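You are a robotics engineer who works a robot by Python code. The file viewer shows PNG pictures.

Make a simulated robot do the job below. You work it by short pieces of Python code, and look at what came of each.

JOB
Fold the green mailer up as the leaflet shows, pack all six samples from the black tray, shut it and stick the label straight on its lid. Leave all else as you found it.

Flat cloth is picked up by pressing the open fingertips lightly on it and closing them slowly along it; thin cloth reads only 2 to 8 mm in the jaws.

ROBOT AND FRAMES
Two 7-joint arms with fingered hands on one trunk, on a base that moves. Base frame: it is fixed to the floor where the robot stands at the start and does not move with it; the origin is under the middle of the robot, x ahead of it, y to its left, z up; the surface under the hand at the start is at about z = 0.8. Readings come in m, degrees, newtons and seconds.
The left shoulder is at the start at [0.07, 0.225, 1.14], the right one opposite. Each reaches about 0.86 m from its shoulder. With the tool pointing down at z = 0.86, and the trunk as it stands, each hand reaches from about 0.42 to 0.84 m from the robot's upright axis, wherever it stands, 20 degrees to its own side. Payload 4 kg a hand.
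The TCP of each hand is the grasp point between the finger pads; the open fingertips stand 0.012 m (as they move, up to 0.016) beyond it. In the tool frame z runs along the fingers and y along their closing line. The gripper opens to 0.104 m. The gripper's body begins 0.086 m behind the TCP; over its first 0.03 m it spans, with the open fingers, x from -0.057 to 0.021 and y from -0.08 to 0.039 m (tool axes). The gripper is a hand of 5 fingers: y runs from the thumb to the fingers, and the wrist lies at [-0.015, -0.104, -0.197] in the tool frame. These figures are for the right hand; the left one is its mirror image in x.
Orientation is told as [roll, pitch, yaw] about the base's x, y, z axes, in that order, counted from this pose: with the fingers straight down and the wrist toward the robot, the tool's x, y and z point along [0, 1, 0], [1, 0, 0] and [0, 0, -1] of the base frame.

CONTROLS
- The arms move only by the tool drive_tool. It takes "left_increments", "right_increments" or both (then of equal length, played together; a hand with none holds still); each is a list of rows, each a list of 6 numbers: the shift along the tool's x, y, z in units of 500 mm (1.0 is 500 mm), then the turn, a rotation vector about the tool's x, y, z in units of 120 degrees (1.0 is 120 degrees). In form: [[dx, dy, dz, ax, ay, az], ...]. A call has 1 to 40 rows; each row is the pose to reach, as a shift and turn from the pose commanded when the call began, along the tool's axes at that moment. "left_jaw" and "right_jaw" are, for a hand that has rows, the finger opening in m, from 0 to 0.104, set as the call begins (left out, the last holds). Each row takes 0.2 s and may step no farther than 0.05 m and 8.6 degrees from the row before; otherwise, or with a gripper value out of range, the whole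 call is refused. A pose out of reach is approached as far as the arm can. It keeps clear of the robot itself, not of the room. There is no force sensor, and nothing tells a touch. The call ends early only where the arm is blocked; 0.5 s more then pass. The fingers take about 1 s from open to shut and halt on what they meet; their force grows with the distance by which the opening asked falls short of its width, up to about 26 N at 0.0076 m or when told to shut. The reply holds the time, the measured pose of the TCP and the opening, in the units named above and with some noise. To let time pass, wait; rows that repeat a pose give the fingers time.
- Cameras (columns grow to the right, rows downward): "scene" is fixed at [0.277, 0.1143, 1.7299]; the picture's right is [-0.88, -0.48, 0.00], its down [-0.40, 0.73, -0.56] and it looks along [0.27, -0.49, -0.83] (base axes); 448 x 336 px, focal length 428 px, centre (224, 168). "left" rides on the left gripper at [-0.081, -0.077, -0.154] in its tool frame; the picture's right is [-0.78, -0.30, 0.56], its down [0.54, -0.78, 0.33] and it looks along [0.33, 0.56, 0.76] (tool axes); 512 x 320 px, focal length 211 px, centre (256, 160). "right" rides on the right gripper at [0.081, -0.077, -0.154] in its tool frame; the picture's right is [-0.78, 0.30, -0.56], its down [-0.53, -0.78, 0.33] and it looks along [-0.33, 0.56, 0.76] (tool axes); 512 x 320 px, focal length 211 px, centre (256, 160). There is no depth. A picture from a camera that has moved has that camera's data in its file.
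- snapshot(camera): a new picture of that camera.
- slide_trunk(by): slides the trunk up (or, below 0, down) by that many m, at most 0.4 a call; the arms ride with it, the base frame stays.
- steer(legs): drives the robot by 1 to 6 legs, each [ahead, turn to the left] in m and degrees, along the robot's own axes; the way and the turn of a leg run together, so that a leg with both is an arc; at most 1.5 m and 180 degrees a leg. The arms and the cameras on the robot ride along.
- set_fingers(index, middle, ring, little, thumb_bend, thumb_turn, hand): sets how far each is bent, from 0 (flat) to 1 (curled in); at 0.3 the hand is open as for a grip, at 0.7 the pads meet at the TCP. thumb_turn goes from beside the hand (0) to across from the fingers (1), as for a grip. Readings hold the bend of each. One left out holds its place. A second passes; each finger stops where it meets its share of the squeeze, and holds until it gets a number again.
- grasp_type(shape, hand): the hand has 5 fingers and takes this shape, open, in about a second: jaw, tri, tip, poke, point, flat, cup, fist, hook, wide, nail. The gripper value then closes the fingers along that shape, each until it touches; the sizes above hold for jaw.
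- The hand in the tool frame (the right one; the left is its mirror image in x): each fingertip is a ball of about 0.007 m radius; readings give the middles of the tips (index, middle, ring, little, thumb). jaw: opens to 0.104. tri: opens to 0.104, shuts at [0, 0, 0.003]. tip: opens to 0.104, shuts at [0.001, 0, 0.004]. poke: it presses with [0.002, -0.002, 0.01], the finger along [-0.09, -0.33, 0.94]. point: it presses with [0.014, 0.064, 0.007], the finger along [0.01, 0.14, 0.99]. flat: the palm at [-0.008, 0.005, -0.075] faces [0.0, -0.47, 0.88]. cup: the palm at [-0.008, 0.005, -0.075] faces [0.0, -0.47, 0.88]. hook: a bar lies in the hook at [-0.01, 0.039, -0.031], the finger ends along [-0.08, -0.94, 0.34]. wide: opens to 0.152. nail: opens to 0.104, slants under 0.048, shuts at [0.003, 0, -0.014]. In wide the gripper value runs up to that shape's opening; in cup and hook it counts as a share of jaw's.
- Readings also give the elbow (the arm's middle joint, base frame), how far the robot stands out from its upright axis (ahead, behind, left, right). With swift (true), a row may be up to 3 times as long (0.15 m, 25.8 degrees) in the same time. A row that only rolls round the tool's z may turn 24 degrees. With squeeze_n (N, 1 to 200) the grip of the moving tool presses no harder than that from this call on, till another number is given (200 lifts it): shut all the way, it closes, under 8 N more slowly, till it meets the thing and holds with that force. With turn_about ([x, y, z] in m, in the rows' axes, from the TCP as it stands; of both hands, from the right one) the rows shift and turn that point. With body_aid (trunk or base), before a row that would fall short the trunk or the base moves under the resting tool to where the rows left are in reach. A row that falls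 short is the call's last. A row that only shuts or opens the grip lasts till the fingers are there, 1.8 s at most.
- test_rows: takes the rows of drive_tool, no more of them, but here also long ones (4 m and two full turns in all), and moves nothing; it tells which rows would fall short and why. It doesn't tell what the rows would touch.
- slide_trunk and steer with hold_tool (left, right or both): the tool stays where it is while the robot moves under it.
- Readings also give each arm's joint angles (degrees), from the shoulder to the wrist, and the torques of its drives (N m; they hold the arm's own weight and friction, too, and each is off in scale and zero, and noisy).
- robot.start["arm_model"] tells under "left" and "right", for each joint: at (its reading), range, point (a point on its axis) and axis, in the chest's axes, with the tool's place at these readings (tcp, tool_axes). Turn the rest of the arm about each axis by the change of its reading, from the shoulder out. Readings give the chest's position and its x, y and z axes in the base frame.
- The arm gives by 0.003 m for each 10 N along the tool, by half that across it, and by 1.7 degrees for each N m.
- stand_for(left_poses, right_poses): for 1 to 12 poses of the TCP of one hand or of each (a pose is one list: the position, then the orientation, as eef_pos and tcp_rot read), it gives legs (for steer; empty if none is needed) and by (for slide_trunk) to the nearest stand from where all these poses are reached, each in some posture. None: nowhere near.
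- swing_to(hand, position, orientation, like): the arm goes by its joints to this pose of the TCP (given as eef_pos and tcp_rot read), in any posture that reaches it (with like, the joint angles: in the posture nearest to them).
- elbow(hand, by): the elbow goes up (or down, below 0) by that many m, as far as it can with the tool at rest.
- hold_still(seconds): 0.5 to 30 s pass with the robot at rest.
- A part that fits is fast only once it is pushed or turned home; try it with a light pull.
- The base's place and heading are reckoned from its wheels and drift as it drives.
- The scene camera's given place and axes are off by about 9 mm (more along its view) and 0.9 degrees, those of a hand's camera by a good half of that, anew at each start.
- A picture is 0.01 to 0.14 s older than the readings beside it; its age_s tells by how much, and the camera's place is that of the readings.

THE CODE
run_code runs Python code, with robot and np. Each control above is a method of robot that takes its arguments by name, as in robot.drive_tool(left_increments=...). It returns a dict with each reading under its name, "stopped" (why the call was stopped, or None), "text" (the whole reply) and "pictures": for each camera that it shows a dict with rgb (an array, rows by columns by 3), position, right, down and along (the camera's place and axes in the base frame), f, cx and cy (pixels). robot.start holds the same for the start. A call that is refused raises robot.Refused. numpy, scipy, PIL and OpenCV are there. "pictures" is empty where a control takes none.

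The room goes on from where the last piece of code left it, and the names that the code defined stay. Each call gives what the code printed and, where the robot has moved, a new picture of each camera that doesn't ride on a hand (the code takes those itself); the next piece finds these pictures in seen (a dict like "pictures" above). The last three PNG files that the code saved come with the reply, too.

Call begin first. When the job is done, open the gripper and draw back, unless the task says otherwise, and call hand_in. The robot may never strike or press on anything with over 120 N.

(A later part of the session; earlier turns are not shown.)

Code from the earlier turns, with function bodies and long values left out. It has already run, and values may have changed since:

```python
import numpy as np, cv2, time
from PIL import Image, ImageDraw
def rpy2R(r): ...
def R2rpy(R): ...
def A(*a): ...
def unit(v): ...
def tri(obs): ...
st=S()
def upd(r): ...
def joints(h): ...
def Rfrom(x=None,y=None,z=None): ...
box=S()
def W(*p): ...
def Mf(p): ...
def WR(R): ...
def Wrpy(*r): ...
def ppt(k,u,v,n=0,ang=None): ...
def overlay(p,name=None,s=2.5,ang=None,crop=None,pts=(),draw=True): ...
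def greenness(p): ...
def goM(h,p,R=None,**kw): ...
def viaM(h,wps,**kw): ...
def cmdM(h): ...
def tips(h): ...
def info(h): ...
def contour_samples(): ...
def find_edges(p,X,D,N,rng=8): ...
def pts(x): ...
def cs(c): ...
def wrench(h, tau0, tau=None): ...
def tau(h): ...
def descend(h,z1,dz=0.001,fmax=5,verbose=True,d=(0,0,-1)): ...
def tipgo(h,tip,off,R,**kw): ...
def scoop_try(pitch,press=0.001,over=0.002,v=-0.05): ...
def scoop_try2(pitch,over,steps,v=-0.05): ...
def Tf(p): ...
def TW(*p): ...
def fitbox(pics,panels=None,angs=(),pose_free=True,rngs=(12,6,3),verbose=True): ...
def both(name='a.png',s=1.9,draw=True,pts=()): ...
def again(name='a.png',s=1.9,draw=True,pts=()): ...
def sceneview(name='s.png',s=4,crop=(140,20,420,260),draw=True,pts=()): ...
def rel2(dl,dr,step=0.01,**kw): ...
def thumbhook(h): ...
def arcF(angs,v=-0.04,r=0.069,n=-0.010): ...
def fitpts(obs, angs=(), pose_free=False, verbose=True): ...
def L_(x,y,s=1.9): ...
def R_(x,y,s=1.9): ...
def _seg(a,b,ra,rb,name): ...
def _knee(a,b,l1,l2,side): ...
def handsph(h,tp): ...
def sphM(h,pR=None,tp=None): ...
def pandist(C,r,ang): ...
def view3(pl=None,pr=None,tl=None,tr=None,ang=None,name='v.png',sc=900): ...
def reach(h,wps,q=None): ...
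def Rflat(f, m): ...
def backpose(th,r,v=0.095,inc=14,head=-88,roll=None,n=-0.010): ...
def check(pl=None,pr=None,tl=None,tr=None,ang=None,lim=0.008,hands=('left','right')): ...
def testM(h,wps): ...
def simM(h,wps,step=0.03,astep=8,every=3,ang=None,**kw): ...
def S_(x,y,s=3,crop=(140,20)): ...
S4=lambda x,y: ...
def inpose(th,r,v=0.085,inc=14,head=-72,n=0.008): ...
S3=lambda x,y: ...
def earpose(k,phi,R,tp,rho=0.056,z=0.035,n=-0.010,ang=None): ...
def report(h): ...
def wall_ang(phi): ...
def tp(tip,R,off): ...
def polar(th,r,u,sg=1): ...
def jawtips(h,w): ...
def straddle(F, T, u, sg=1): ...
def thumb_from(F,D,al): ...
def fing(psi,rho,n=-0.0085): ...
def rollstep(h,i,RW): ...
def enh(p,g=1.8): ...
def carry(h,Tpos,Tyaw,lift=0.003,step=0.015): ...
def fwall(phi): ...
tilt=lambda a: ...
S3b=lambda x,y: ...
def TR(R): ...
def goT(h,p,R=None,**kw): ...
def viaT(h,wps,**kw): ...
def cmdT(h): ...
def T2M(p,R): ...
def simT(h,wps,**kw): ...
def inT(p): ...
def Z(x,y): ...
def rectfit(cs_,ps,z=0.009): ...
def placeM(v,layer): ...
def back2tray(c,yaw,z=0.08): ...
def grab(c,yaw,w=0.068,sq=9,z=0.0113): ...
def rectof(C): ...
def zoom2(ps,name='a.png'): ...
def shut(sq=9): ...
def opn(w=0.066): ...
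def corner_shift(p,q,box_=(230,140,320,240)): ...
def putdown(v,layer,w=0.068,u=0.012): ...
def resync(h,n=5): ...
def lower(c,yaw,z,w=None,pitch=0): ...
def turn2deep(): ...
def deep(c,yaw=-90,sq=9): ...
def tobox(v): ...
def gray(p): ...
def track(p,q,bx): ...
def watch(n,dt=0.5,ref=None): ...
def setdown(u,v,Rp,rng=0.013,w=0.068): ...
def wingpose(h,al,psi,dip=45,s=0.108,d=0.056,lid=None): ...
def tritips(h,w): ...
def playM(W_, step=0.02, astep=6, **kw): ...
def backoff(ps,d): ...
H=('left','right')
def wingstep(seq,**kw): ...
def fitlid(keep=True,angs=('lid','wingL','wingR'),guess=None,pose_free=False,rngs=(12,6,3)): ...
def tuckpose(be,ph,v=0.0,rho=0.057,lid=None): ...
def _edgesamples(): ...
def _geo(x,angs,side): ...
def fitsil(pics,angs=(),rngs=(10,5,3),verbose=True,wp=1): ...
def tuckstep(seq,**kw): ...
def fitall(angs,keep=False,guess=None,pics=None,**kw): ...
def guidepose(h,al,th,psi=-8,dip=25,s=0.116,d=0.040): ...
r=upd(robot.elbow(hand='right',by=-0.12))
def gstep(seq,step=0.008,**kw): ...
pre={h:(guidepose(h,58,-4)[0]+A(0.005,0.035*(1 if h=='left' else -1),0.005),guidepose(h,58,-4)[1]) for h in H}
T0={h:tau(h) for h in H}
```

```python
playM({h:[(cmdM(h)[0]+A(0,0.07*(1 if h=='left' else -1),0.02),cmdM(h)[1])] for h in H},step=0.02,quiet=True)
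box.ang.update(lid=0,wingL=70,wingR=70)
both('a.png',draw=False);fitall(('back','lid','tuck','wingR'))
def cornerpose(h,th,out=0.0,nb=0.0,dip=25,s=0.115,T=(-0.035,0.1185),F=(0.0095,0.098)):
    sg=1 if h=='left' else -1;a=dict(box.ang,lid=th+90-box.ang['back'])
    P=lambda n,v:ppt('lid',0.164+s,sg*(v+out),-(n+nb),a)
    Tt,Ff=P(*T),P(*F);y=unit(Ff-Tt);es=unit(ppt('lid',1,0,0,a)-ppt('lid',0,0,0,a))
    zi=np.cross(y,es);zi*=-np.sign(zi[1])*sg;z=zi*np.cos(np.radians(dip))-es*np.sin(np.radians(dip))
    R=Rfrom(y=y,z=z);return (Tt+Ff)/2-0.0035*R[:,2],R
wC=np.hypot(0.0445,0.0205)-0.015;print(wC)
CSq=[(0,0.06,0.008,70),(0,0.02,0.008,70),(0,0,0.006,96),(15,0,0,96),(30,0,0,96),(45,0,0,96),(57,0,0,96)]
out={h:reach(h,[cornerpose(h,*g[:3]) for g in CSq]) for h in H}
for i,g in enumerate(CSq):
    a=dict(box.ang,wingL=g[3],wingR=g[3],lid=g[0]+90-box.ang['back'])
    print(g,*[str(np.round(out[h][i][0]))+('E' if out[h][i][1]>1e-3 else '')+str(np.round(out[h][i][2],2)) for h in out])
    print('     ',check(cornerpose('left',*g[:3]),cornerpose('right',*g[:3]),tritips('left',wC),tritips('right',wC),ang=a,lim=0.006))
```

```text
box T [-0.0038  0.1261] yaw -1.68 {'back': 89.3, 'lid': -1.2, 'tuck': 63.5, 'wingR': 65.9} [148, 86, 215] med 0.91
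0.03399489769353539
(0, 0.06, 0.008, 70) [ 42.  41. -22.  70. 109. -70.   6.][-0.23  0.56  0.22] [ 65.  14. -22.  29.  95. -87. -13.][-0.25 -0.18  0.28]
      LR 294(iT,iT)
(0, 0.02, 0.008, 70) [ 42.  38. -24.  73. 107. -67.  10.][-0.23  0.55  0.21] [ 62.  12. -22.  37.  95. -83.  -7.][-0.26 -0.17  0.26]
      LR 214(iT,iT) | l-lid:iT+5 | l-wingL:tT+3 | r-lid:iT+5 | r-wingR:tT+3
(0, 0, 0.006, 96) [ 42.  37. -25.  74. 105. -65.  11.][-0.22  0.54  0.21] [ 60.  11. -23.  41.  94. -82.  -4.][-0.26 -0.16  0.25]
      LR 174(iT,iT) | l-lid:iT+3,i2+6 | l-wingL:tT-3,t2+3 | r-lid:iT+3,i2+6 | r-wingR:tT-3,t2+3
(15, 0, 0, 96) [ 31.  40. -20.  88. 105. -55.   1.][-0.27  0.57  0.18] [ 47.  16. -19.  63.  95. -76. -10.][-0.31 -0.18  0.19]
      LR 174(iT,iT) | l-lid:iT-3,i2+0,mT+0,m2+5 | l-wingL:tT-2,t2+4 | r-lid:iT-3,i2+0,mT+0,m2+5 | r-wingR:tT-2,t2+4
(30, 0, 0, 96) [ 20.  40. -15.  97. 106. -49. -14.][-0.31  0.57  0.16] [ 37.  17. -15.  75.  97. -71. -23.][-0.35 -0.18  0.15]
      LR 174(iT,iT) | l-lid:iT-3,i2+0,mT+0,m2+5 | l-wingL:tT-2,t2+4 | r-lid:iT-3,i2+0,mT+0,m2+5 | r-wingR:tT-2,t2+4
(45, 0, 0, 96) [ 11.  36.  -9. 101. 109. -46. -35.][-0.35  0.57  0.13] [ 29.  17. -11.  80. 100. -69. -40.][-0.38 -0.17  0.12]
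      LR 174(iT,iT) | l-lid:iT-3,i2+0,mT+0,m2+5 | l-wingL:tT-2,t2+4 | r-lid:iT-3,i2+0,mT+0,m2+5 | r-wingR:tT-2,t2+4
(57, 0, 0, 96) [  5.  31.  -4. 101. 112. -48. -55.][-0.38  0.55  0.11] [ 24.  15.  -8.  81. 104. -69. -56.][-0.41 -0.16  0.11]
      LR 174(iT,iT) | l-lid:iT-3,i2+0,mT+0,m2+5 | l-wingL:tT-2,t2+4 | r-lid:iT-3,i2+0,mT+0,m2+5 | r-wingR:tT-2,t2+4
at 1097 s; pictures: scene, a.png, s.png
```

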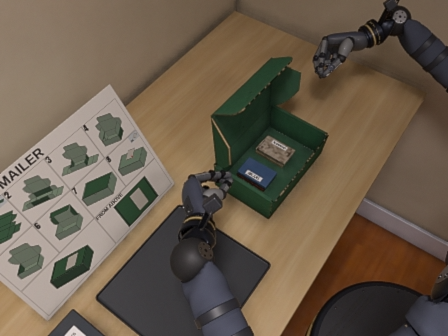

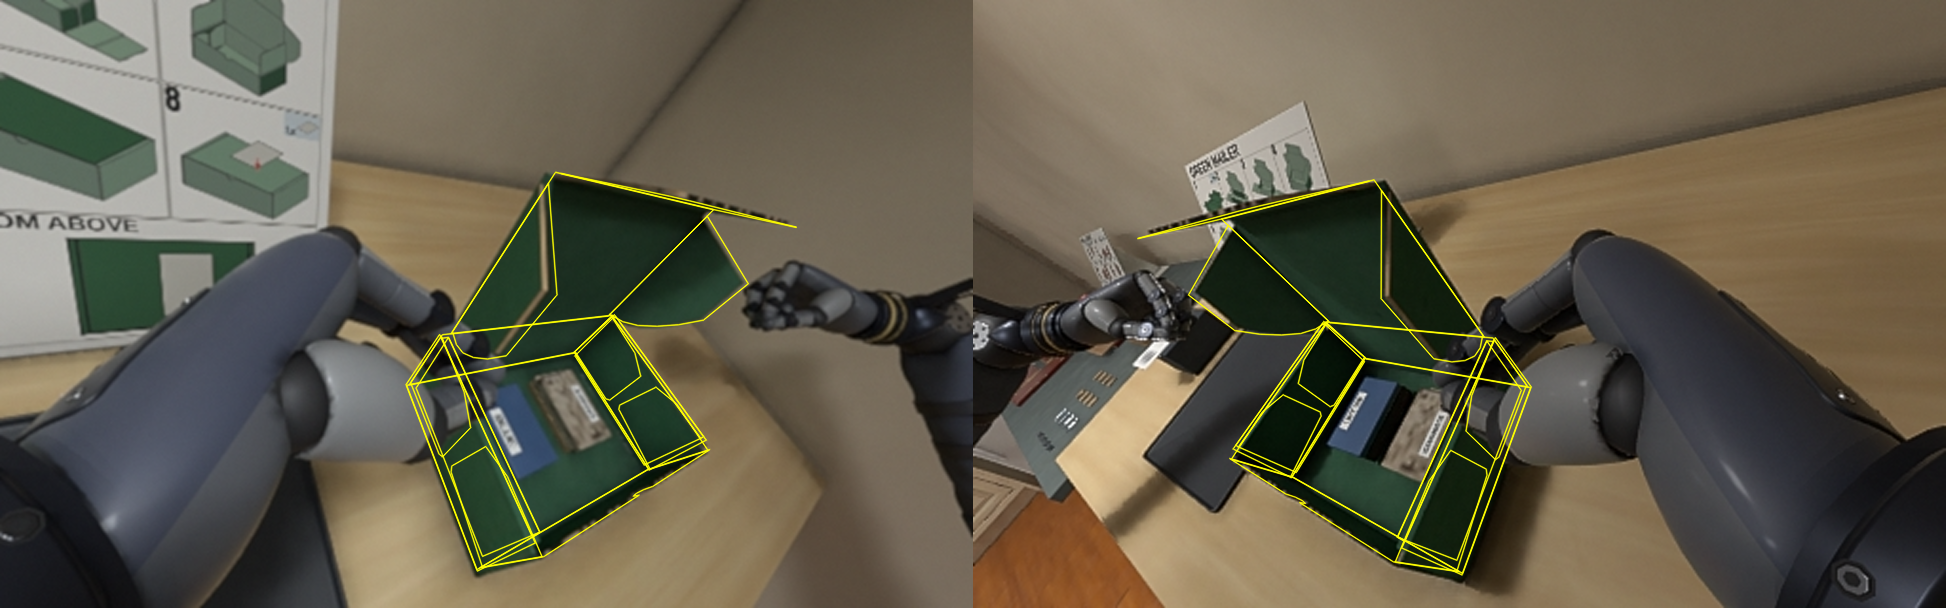

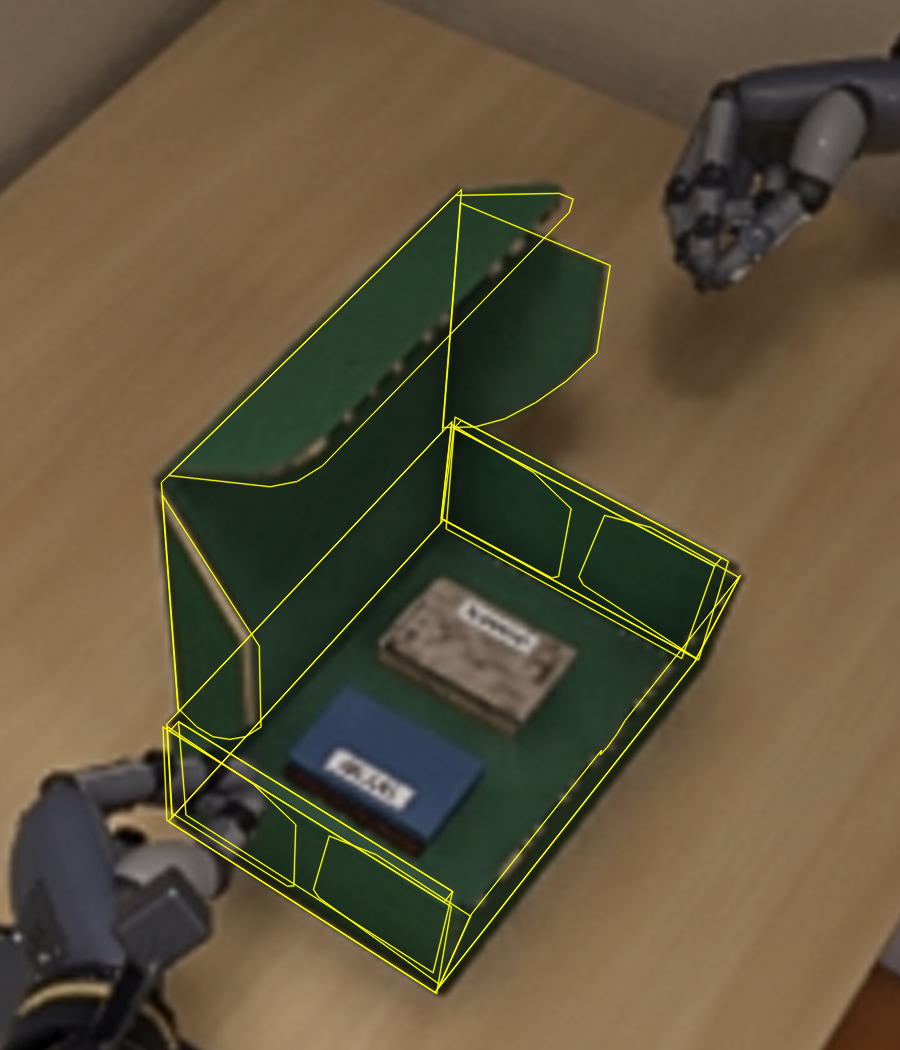

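```python
box.o=TW(-0.0045,0.1250,0);box.ang.update(back=89,lid=-1,wingL=66,wingR=66,tuck=60)
def sfun(th): return float(np.interp(th,[0,35,57],[0.126,0.113,0.112]))
def cstep(seq,step=0.008,**kw):
    ok=playM({h:[cornerpose(h,*g,s=sfun(g[0])) for g in seq] for h in H},step=step,astep=4,**kw)
    box.ang.update(lid=seq[-1][0]+90-box.ang['back']);return ok
playM({h:[cornerpose(h,0,0.055,0.004,s=0.126)] for h in H},step=0.025,astep=7,left_jaw=wC,right_jaw=wC,squeeze_n=200)
upd(robot.hold_still(seconds=0.5));T0={h:tau(h) for h in H}
cstep([(0,0.02,0.008),(0,0,0.007)]);box.ang.update(wingL=96,wingR=96)
for h in H: print(wrench(h,T0[h]),Mf(tips(h))[[0,1,4]])
both('b.png',draw=False)
cstep([(4,0,0),(10,0,0),(16,0,0)])
for h in H: print(wrench(h,T0[h]))
both('a.png');sceneview('s.png',s=5,crop=(180,20,360,230),draw=True)
```

```text
left pos [ 0.5754 -0.3562  1.0133] rpy [-65.4  -0.1 -33.6] err mm [-0.5  2.4 -0.6] deg [-0.4  0.1  0. ] w 0.0318
right pos [ 0.5255 -0.6875  1.0136] rpy [65.1  0.1 15.8] err mm [ 1.  -0.7 -0.3] deg [ 0.1  0.1 -0. ] w 0.0344
left pos [ 0.5712 -0.4122  1.0139] rpy [-65.3  -0.1 -33.7] err mm [0.8 1.2 0. ] deg [-0.3  0.1 -0.1] w 0.0349
right pos [ 0.537  -0.6359  1.0132] rpy [65.1  0.2 15.9] err mm [ 1.  -3.  -0.7] deg [0.  0.2 0.1] w 0.0347
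[-1.2935  5.707   0.4508] [[0.0992 0.0955 0.2147]
 [0.102  0.1022 0.1995]
 [0.0555 0.1217 0.2068]]
[-1.1599 -2.1984  0.3962] [[ 0.099  -0.0973  0.2153]
 [ 0.1025 -0.1043  0.2   ]
 [ 0.0554 -0.1232  0.2075]]
left pos [ 0.5309 -0.4046  1.0014] rpy [-58.3 -14.8 -34.5] err mm [0.1 2.6 1.3] deg [-0.3 -0.2 -0. ] w 0.0326
right pos [ 0.4968 -0.6284  0.9989] rpy [ 58.  -14.3  17. ] err mm [ 0.4 -1.7 -1.2] deg [-0.2  0.1  0.3] w 0.0347
[-1.0873  2.8467  3.0851]
[-1.0828 -0.9503  0.7809]
at 1103 s; pictures: scene, b.png, a.png, s.png
```

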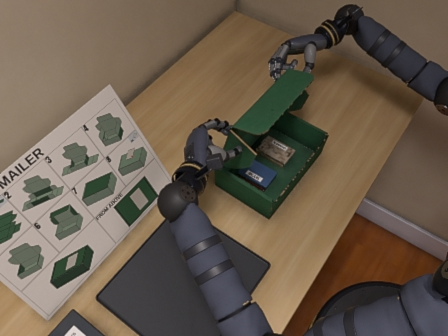

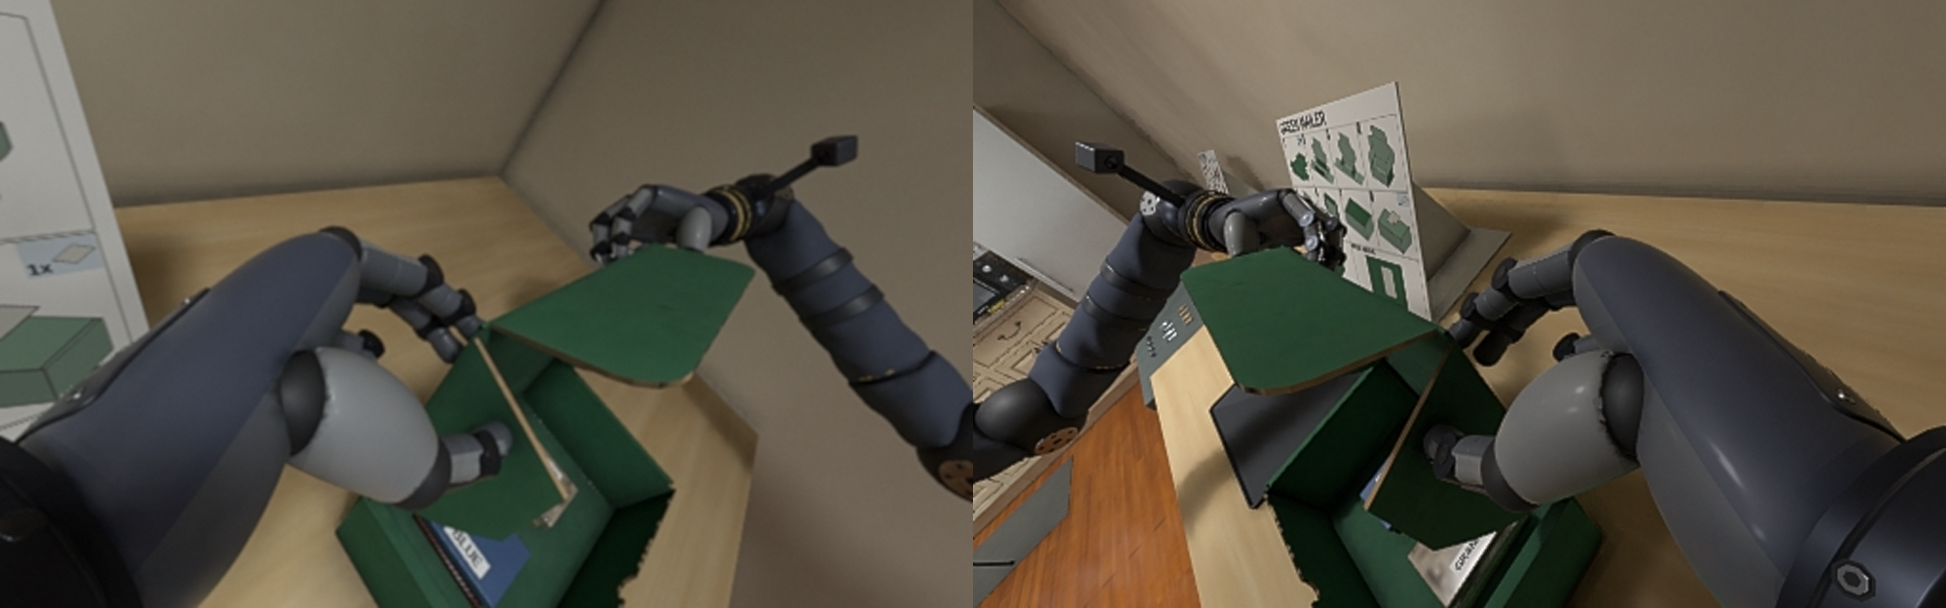

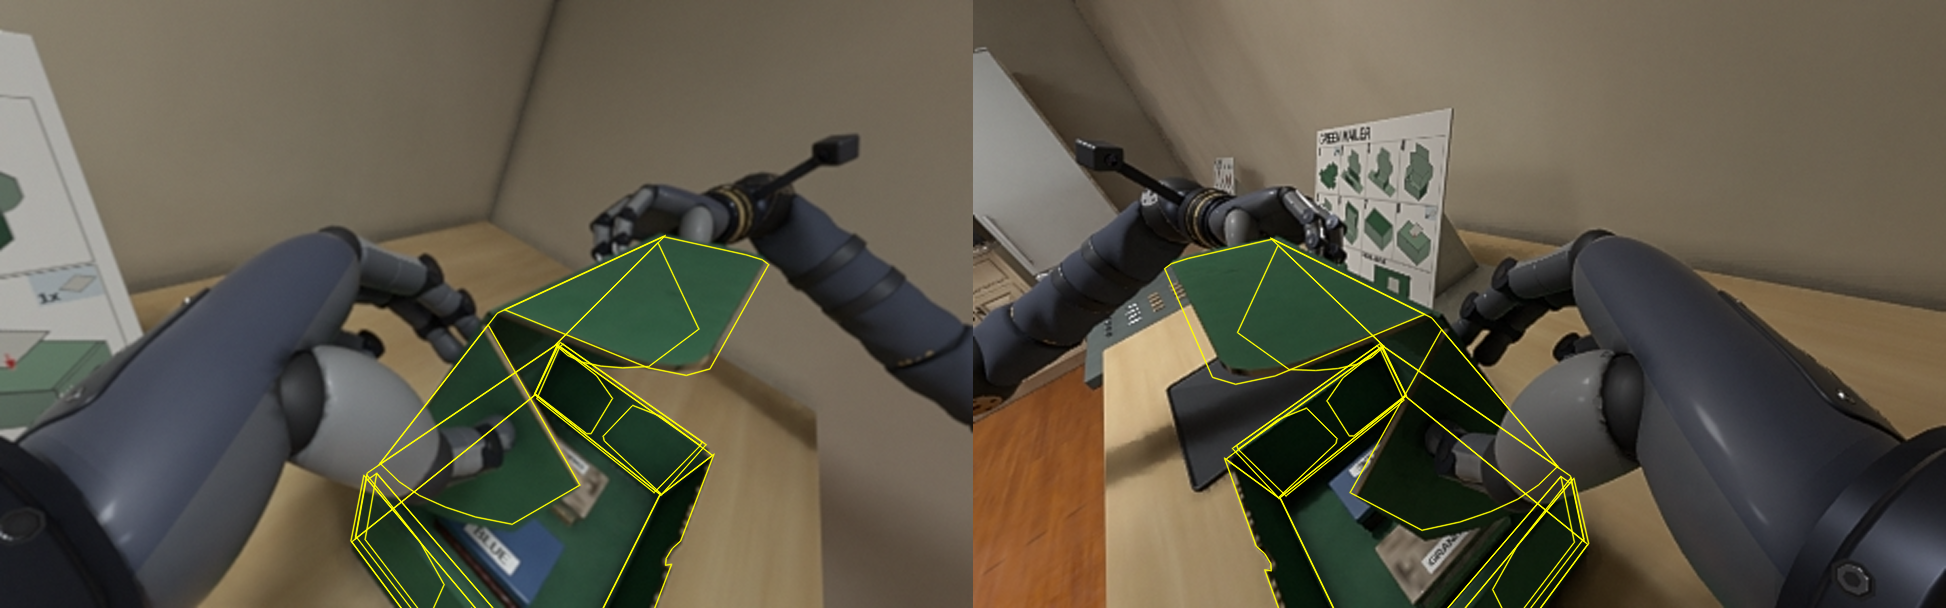

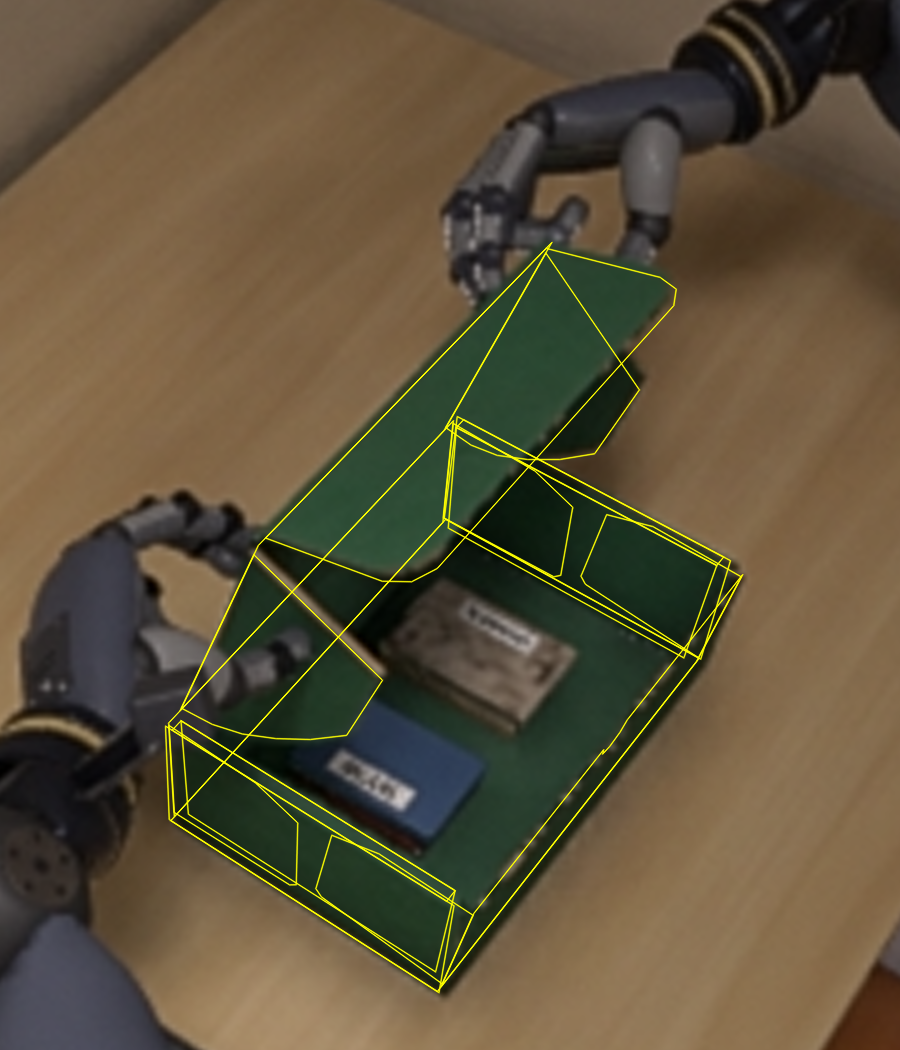

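```python
OFF={'left':0.0,'right':-0.003}
def cstep(seq,step=0.008,**kw):
    ok=playM({h:[cornerpose(h,g[0],g[1]+OFF[h],g[2],s=sfun(g[0])) for g in seq] for h in H},step=step,astep=4,**kw)
    box.ang.update(lid=seq[-1][0]+90-box.ang['back']);return ok
cstep([(16,0,0),(23,0,0),(30,0,0),(38,0,0)])
for h in H: print(wrench(h,T0[h]))
Image.fromarray(np.hstack([overlay(enh(cs(h),1.5),s=1.9,draw=False) for h in H])).save('a.png');sceneview('s.png',s=5,crop=(180,20,360,230),draw=True)
```

```text
left pos [ 0.4967 -0.3978  0.9702] rpy [-47.1 -34.  -39.1] err mm [0.4 4.  0.7] deg [-0.1  0.1 -0. ] w 0.0332
right pos [ 0.4632 -0.6204  0.9693] rpy [ 47.  -34.1  21.4] err mm [ 0.8 -2.  -0.2] deg [ 0.1 -0.1  0. ] w 0.0349
[-0.5756  3.6005  4.9284]
[-1.1144 -1.2426  1.6125]
at 1105 s; pictures: scene, a.png, s.png
```

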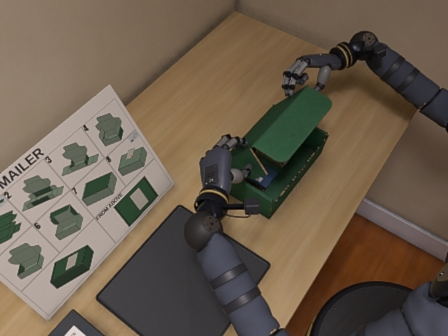

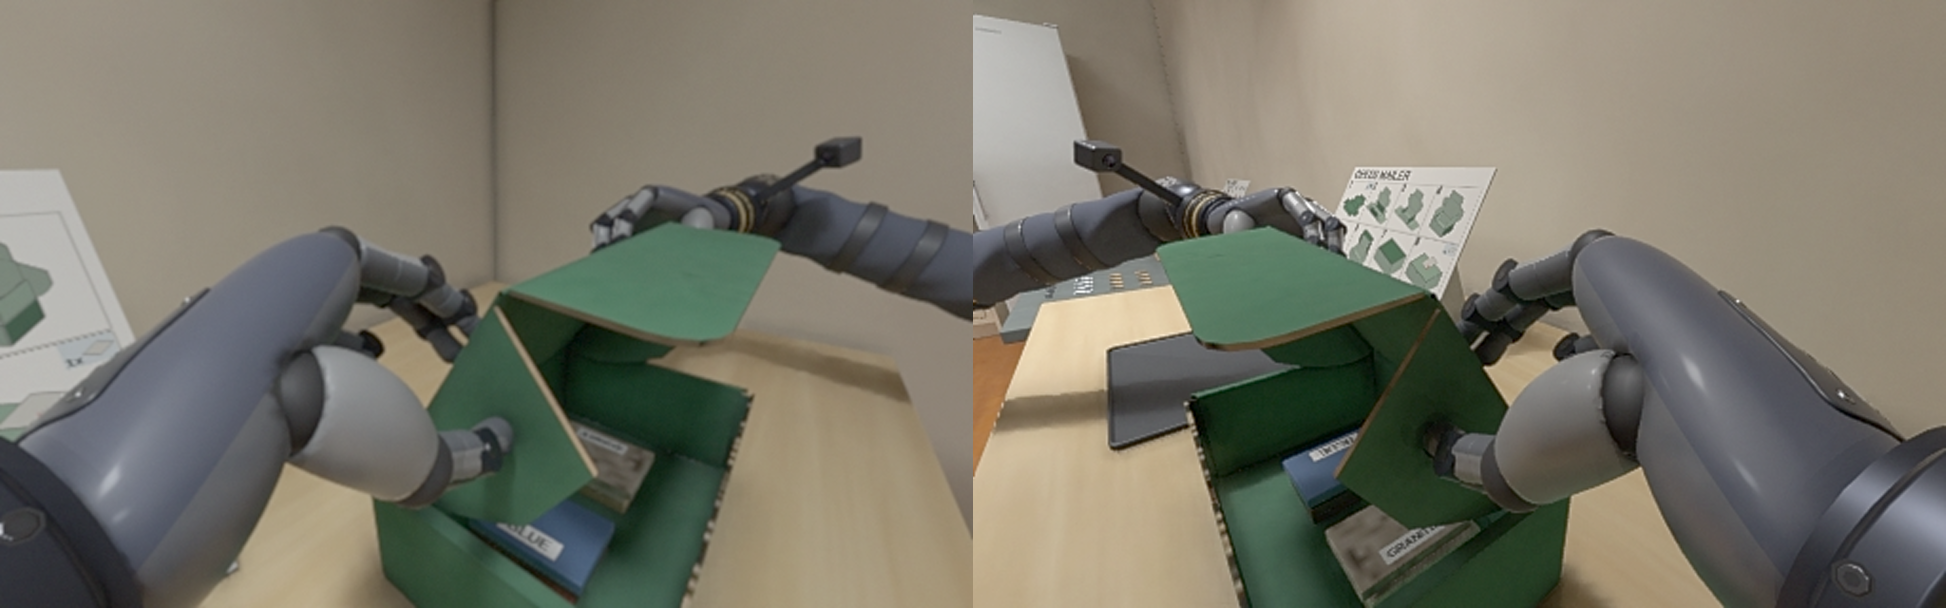

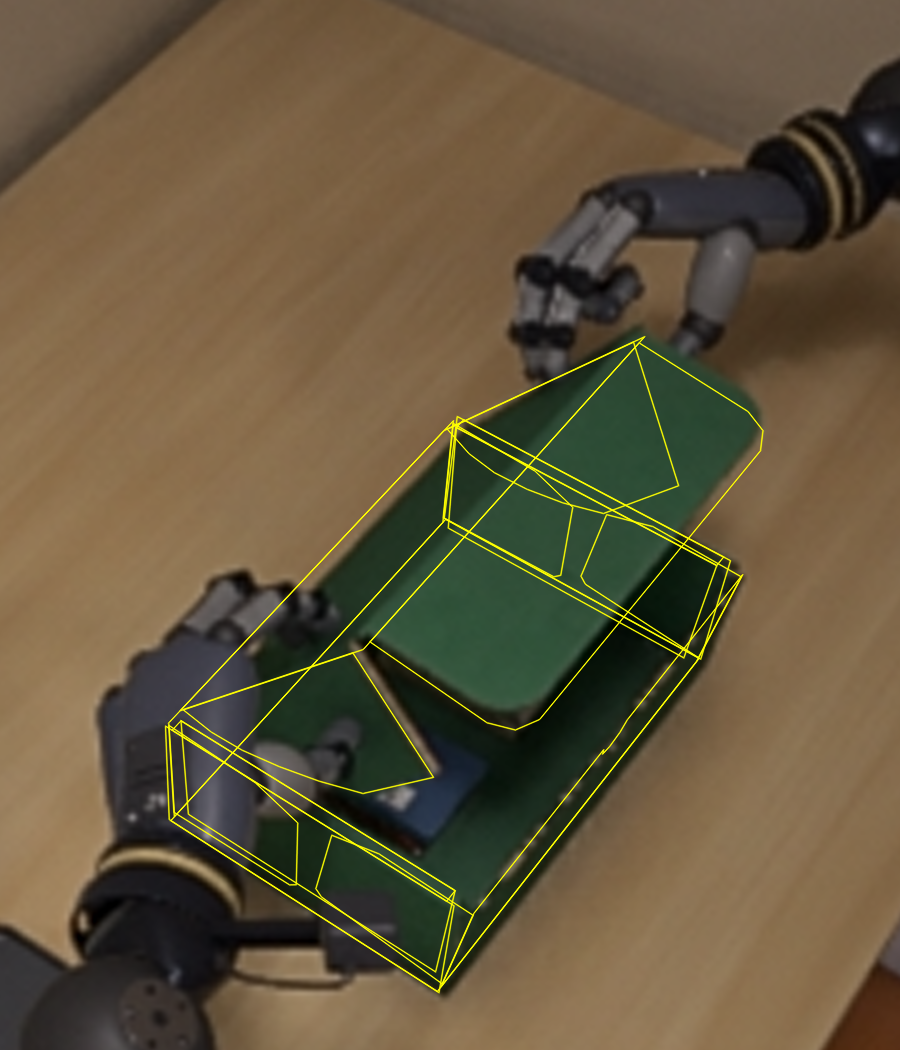

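```python
cstep([(45,0,0),(52,0,0),(57,0,0)])
for h in H: print(wrench(h,T0[h]))
both('b.png',draw=False)
Image.fromarray(np.hstack([overlay(enh(p,1.5),s=1.9,draw=False) for p in (st.pl,st.pr)])).save('b.png')
box.ang.update(wingL=94,wingR=94);fitall(('back','lid','tuck'),rngs=(8,4,3))
```

```text
left pos [ 0.4738 -0.3955  0.9392] rpy [-32.6 -49.6 -49. ] err mm [-0.8  2.9  0.6] deg [-0.2  0.2 -0.2] w 0.0323
right pos [ 0.4417 -0.6177  0.9373] rpy [ 32.1 -49.6  31.2] err mm [ 1.  -2.7 -1.3] deg [-0.1 -0.  -0.2] w 0.0305
[-1.6577  7.9738  4.1261]
[-0.1762 -2.3639  2.6735]
box T [-0.0069  0.1267] yaw -1.29 {'back': 93.6, 'lid': 50.1, 'tuck': 66.4} [45, 55, 106] med 0.47
at 1107 s; pictures: scene, b.png, a.png, s.png
```

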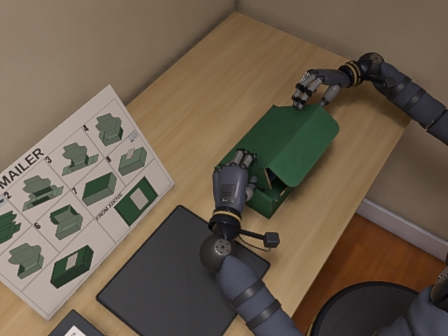

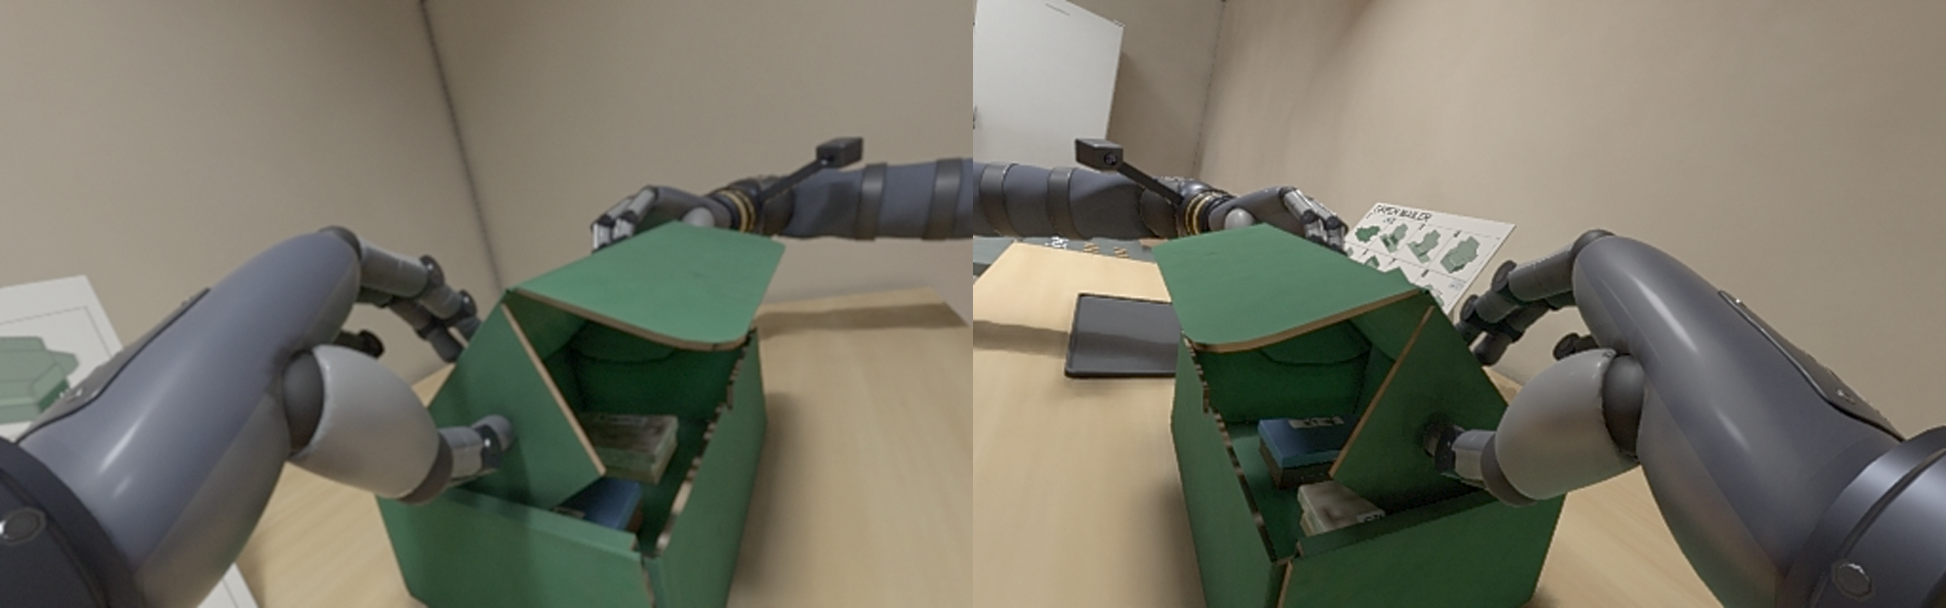

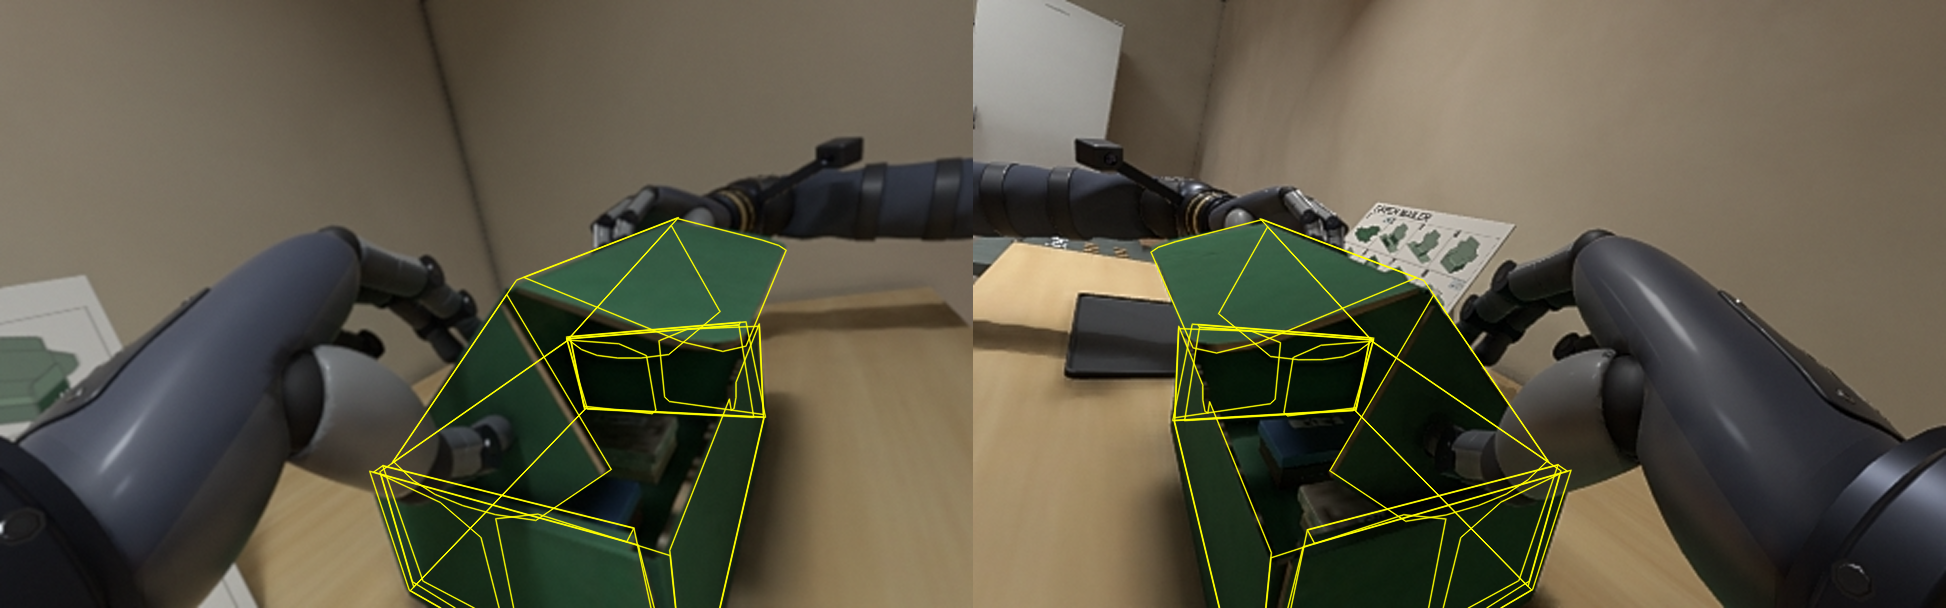

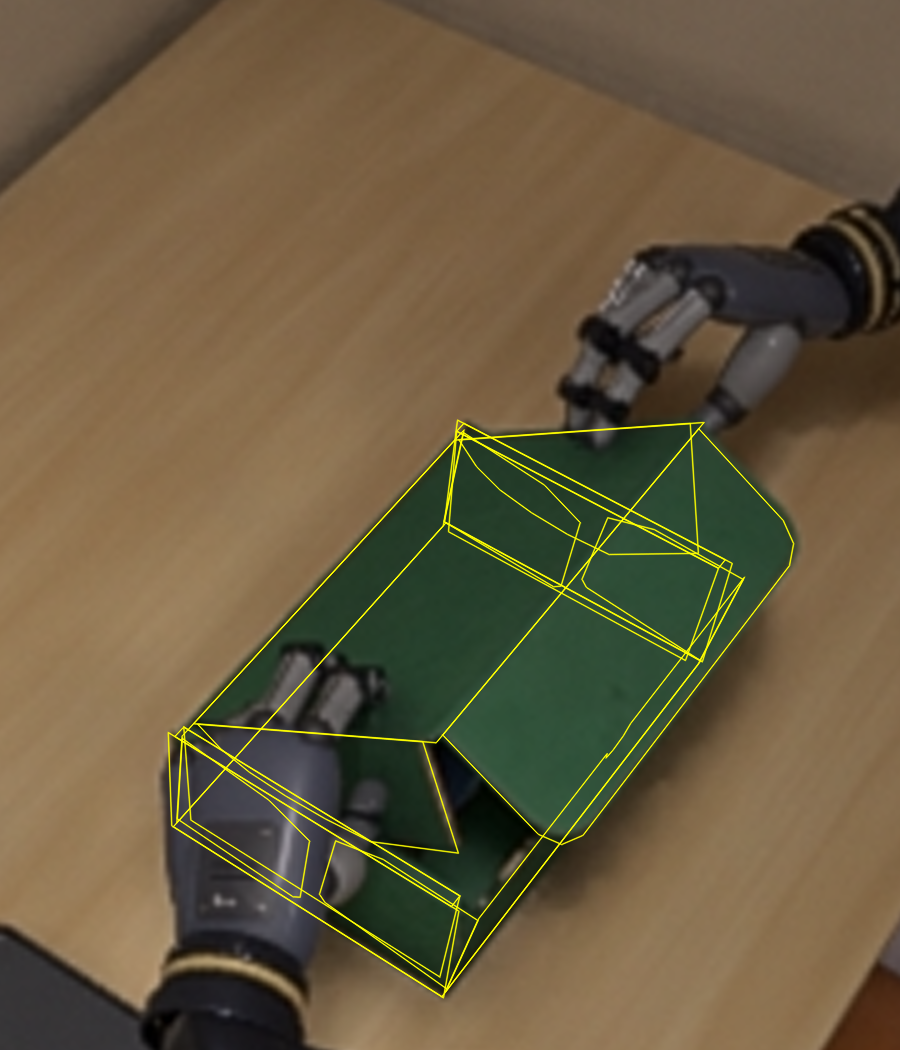

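```python
Image.fromarray(np.hstack([overlay(enh(st.pl,1.5),s=5,crop=(240,100,430,310),draw=False),overlay(enh(st.pr,1.5),s=5,crop=(82,100,272,310),draw=False)])).save('z1.png')
for nm,a,b in (('creaseL',(508,289),(1268,226)),('creaseR',(668,222),(1432,291)),('frontL',(657,556),(1172,338)),('frontR',(757,333),(1286,562))):
    X,e=tri([(st.pl,*L_(*a)),(st.pr,*R_(*b))]);print(nm,Mf(X),e)
print(ppt('lid',0.326,0.115,-0.0015),ppt('tuck',0.402,0.09,-0.0015),ppt('front',-0.164,0.124,-0.0015))
```

```text
creaseL [-0.0474  0.1134  0.1744] [0.0005, 0.0005]
creaseR [-0.0463 -0.1125  0.1753] [0.0013, 0.0013]
frontL [-0.0907  0.1225  0.0742] [0.0048, 0.0048]
frontR [-0.0877 -0.1239  0.075 ] [0.0018, 0.0018]
[-0.0528  0.115   0.179 ] [-0.1202  0.09    0.1409] [-0.0935  0.124   0.0812]
at 1107 s; pictures: z1.png
```

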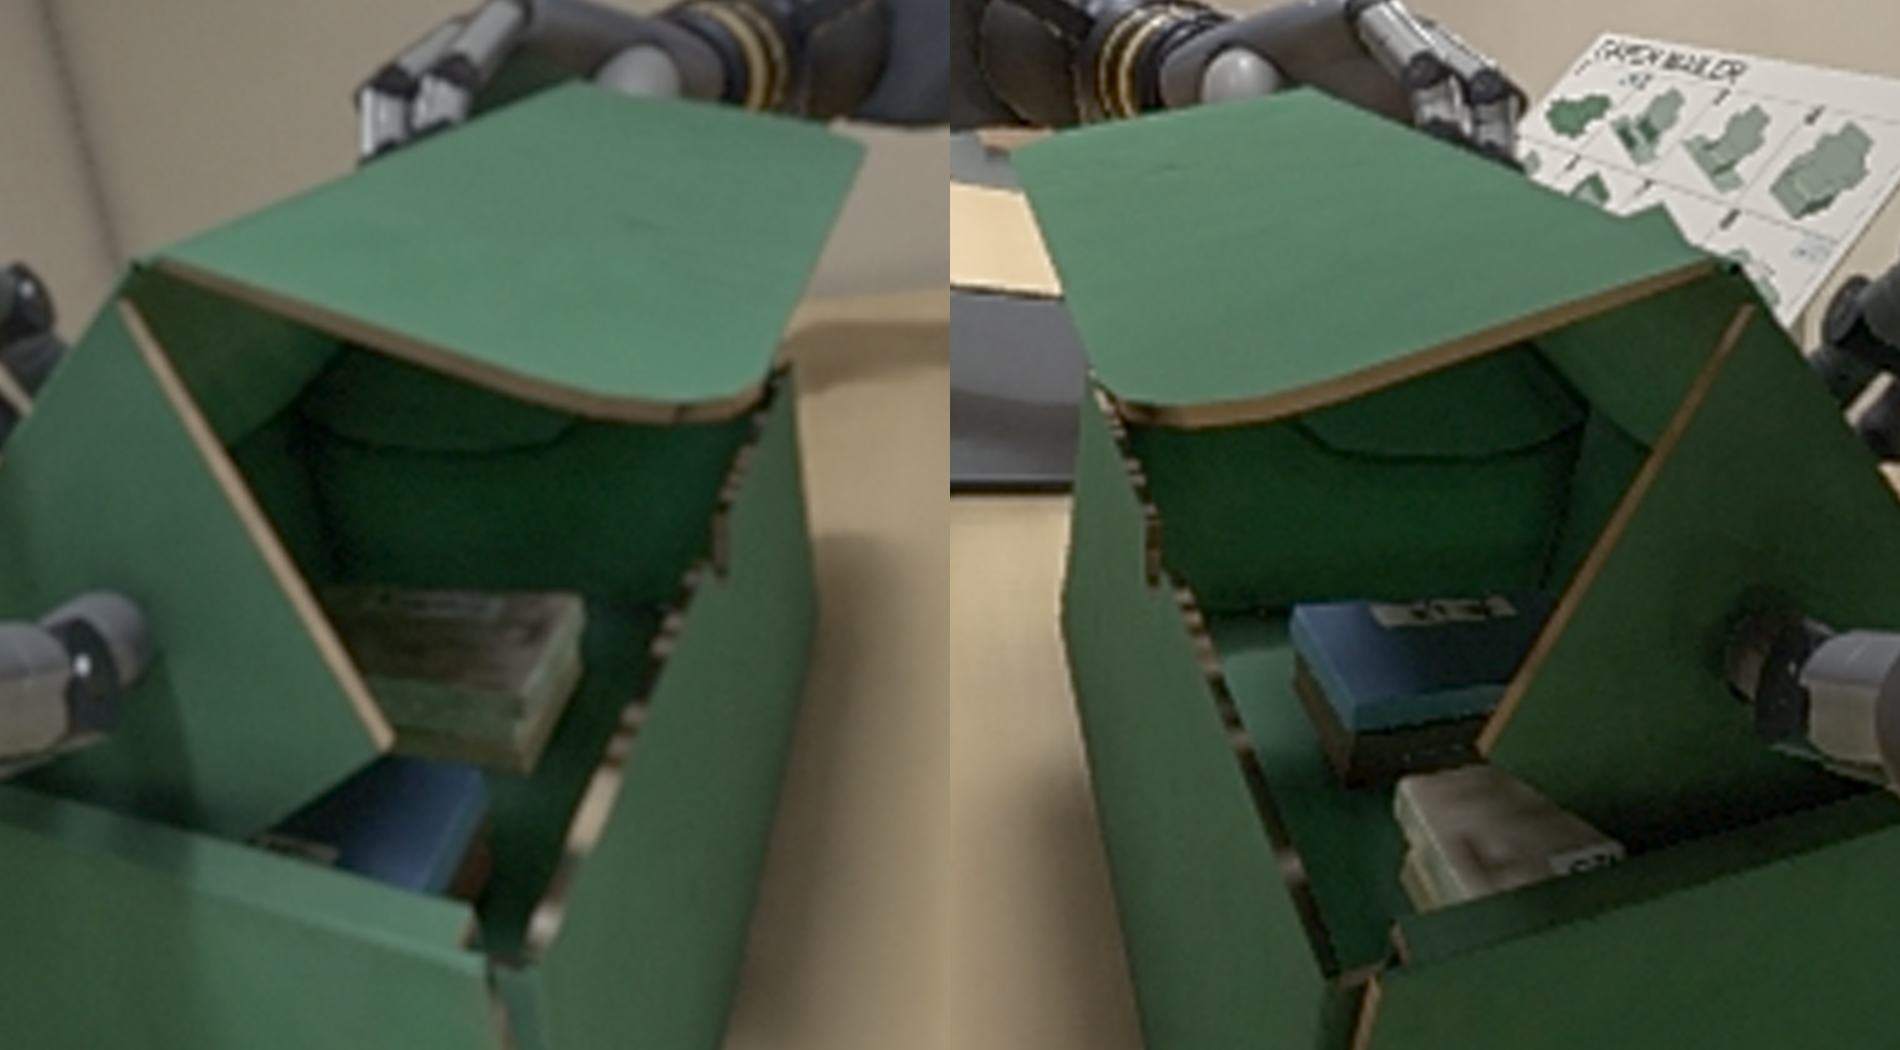

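```python
HG=A(0.080,0.080);LL=0.159
def lidpt(th,s,n): t=np.radians(th);return HG+s*A(-np.sin(t),np.cos(t))+n*A(np.cos(t),np.sin(t))
def tuckpt(th,be,rho,n): g=np.radians(th+be);return lidpt(th,LL,0)+rho*A(-np.sin(g),np.cos(g))+n*A(np.cos(g),np.sin(g))
def closepose(th,be,hover=0.003,v=-0.015,rho=0.043,D=0.075,nT=0.0085):
    T=tuckpt(th,be,rho,nT);ss=np.arange(0.05,0.159,0.0002)
    s=ss[np.argmin([abs(np.linalg.norm(lidpt(th,s,0.0085+hover)-T)-D) for s in ss])];F=lidpt(th,s,0.0085+hover)
    y=unit(A(F[0]-T[0],0,F[1]-T[1]));R=Rfrom(x=A(0,1,0),y=y)
    return A((F[0]+T[0])/2,v,(F[1]+T[1])/2)-0.0035*R[:,2],R
p,R=cmdM('right')
c0=closepose(53,56,hover=0.008)
wps=[(p+A(0,-0.05,0.01),R),(A(-0.04,-0.16,0.21),rpy2R([20,-30,15])),(c0[0]+A(-0.01,0,0.05),c0[1]),c0]
CL=[(53.5,66),(54,80),(55,94),(56,108),(62,107),(66,106),(70,105)]
simM('right',wps+[closepose(*c) for c in CL],every=3,lim=-1)
for c in CL: print(c,closepose(*c)[0],R2rpy(closepose(*c)[1]),tuckpt(c[0],c[1]-3,0.076,0),tuckpt(*c,0.043,0.0085))
goM('right',*wps[0],step=0.01,jaw=0.06)
both('a.png',draw=False)
```

```text
0 [ 25.  15.  -5.  79. 103. -73. -56.]  [-0.4  -0.16  0.11] LR 196(iT,iT)
3 [ 20.  23.  -5.  99.  90. -61. -35.]  [-0.44 -0.2   0.11] LR 223(iT,iT)
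6 [ 21.  28. -11. 121.  53. -62.   9.]  [-0.44 -0.22  0.13] LR 233(iT,iT)
9 [ 39.  14. -33. 124.  23. -97.  35.]  [-0.34 -0.16  0.15] LR 155(iT,iT)
12 [  60.   11.  -59.  113.   28. -107.   60.]  [-0.26 -0.15  0.24] LR 96(iT,iT)
15 [ 55.  15. -64. 114.  18. -98.  62.]  [-0.28 -0.17  0.21] LR 86(iT,iT)
18 [ 50.  18. -71. 116.   3. -90.  67.]  [-0.31 -0.18  0.19] LR 84(iT,i2)
20 [ 46.  20. -77. 118. -11. -86.  72.]  [-0.33 -0.19  0.18] LR 87(iT,i2)
(53.5, 66) [-0.0521 -0.015   0.166 ] [ 0.     -2.5898  0.    ] [-0.1158  0.1407] [-0.0894  0.1608]
(54, 80) [-0.0489 -0.015   0.1586] [ 0.     -8.3152  0.    ] [-0.106   0.1236] [-0.0855  0.1497]
(55, 94) [-0.0437 -0.015   0.15  ] [  0.     -12.1103   0.    ] [-0.0927  0.1082] [-0.0797  0.1387]
(56, 108) [-0.0361 -0.015   0.1419] [  0.     -13.1746   0.    ] [-0.0766  0.0971] [-0.0718  0.1299]
(62, 107) [-0.0427 -0.015   0.1297] [  0.     -19.2405   0.    ] [-0.0788  0.0809] [-0.0769  0.1141]
(66, 106) [-0.0467 -0.015   0.1214] [  0.     -23.4111   0.    ] [-0.0798  0.0701] [-0.0797  0.1033]
(70, 105) [-0.05   -0.015   0.1127] [  0.     -27.4618   0.    ] [-0.08    0.0591] [-0.0816  0.0923]
right pos [ 0.4331 -0.6643  0.9489] rpy [ 32.1 -49.5  31.2] err mm [-0.2  0.1  0.3] deg [-0.1  0.1 -0.2] w 0.0606
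at 1109 s; pictures: scene, a.png
```

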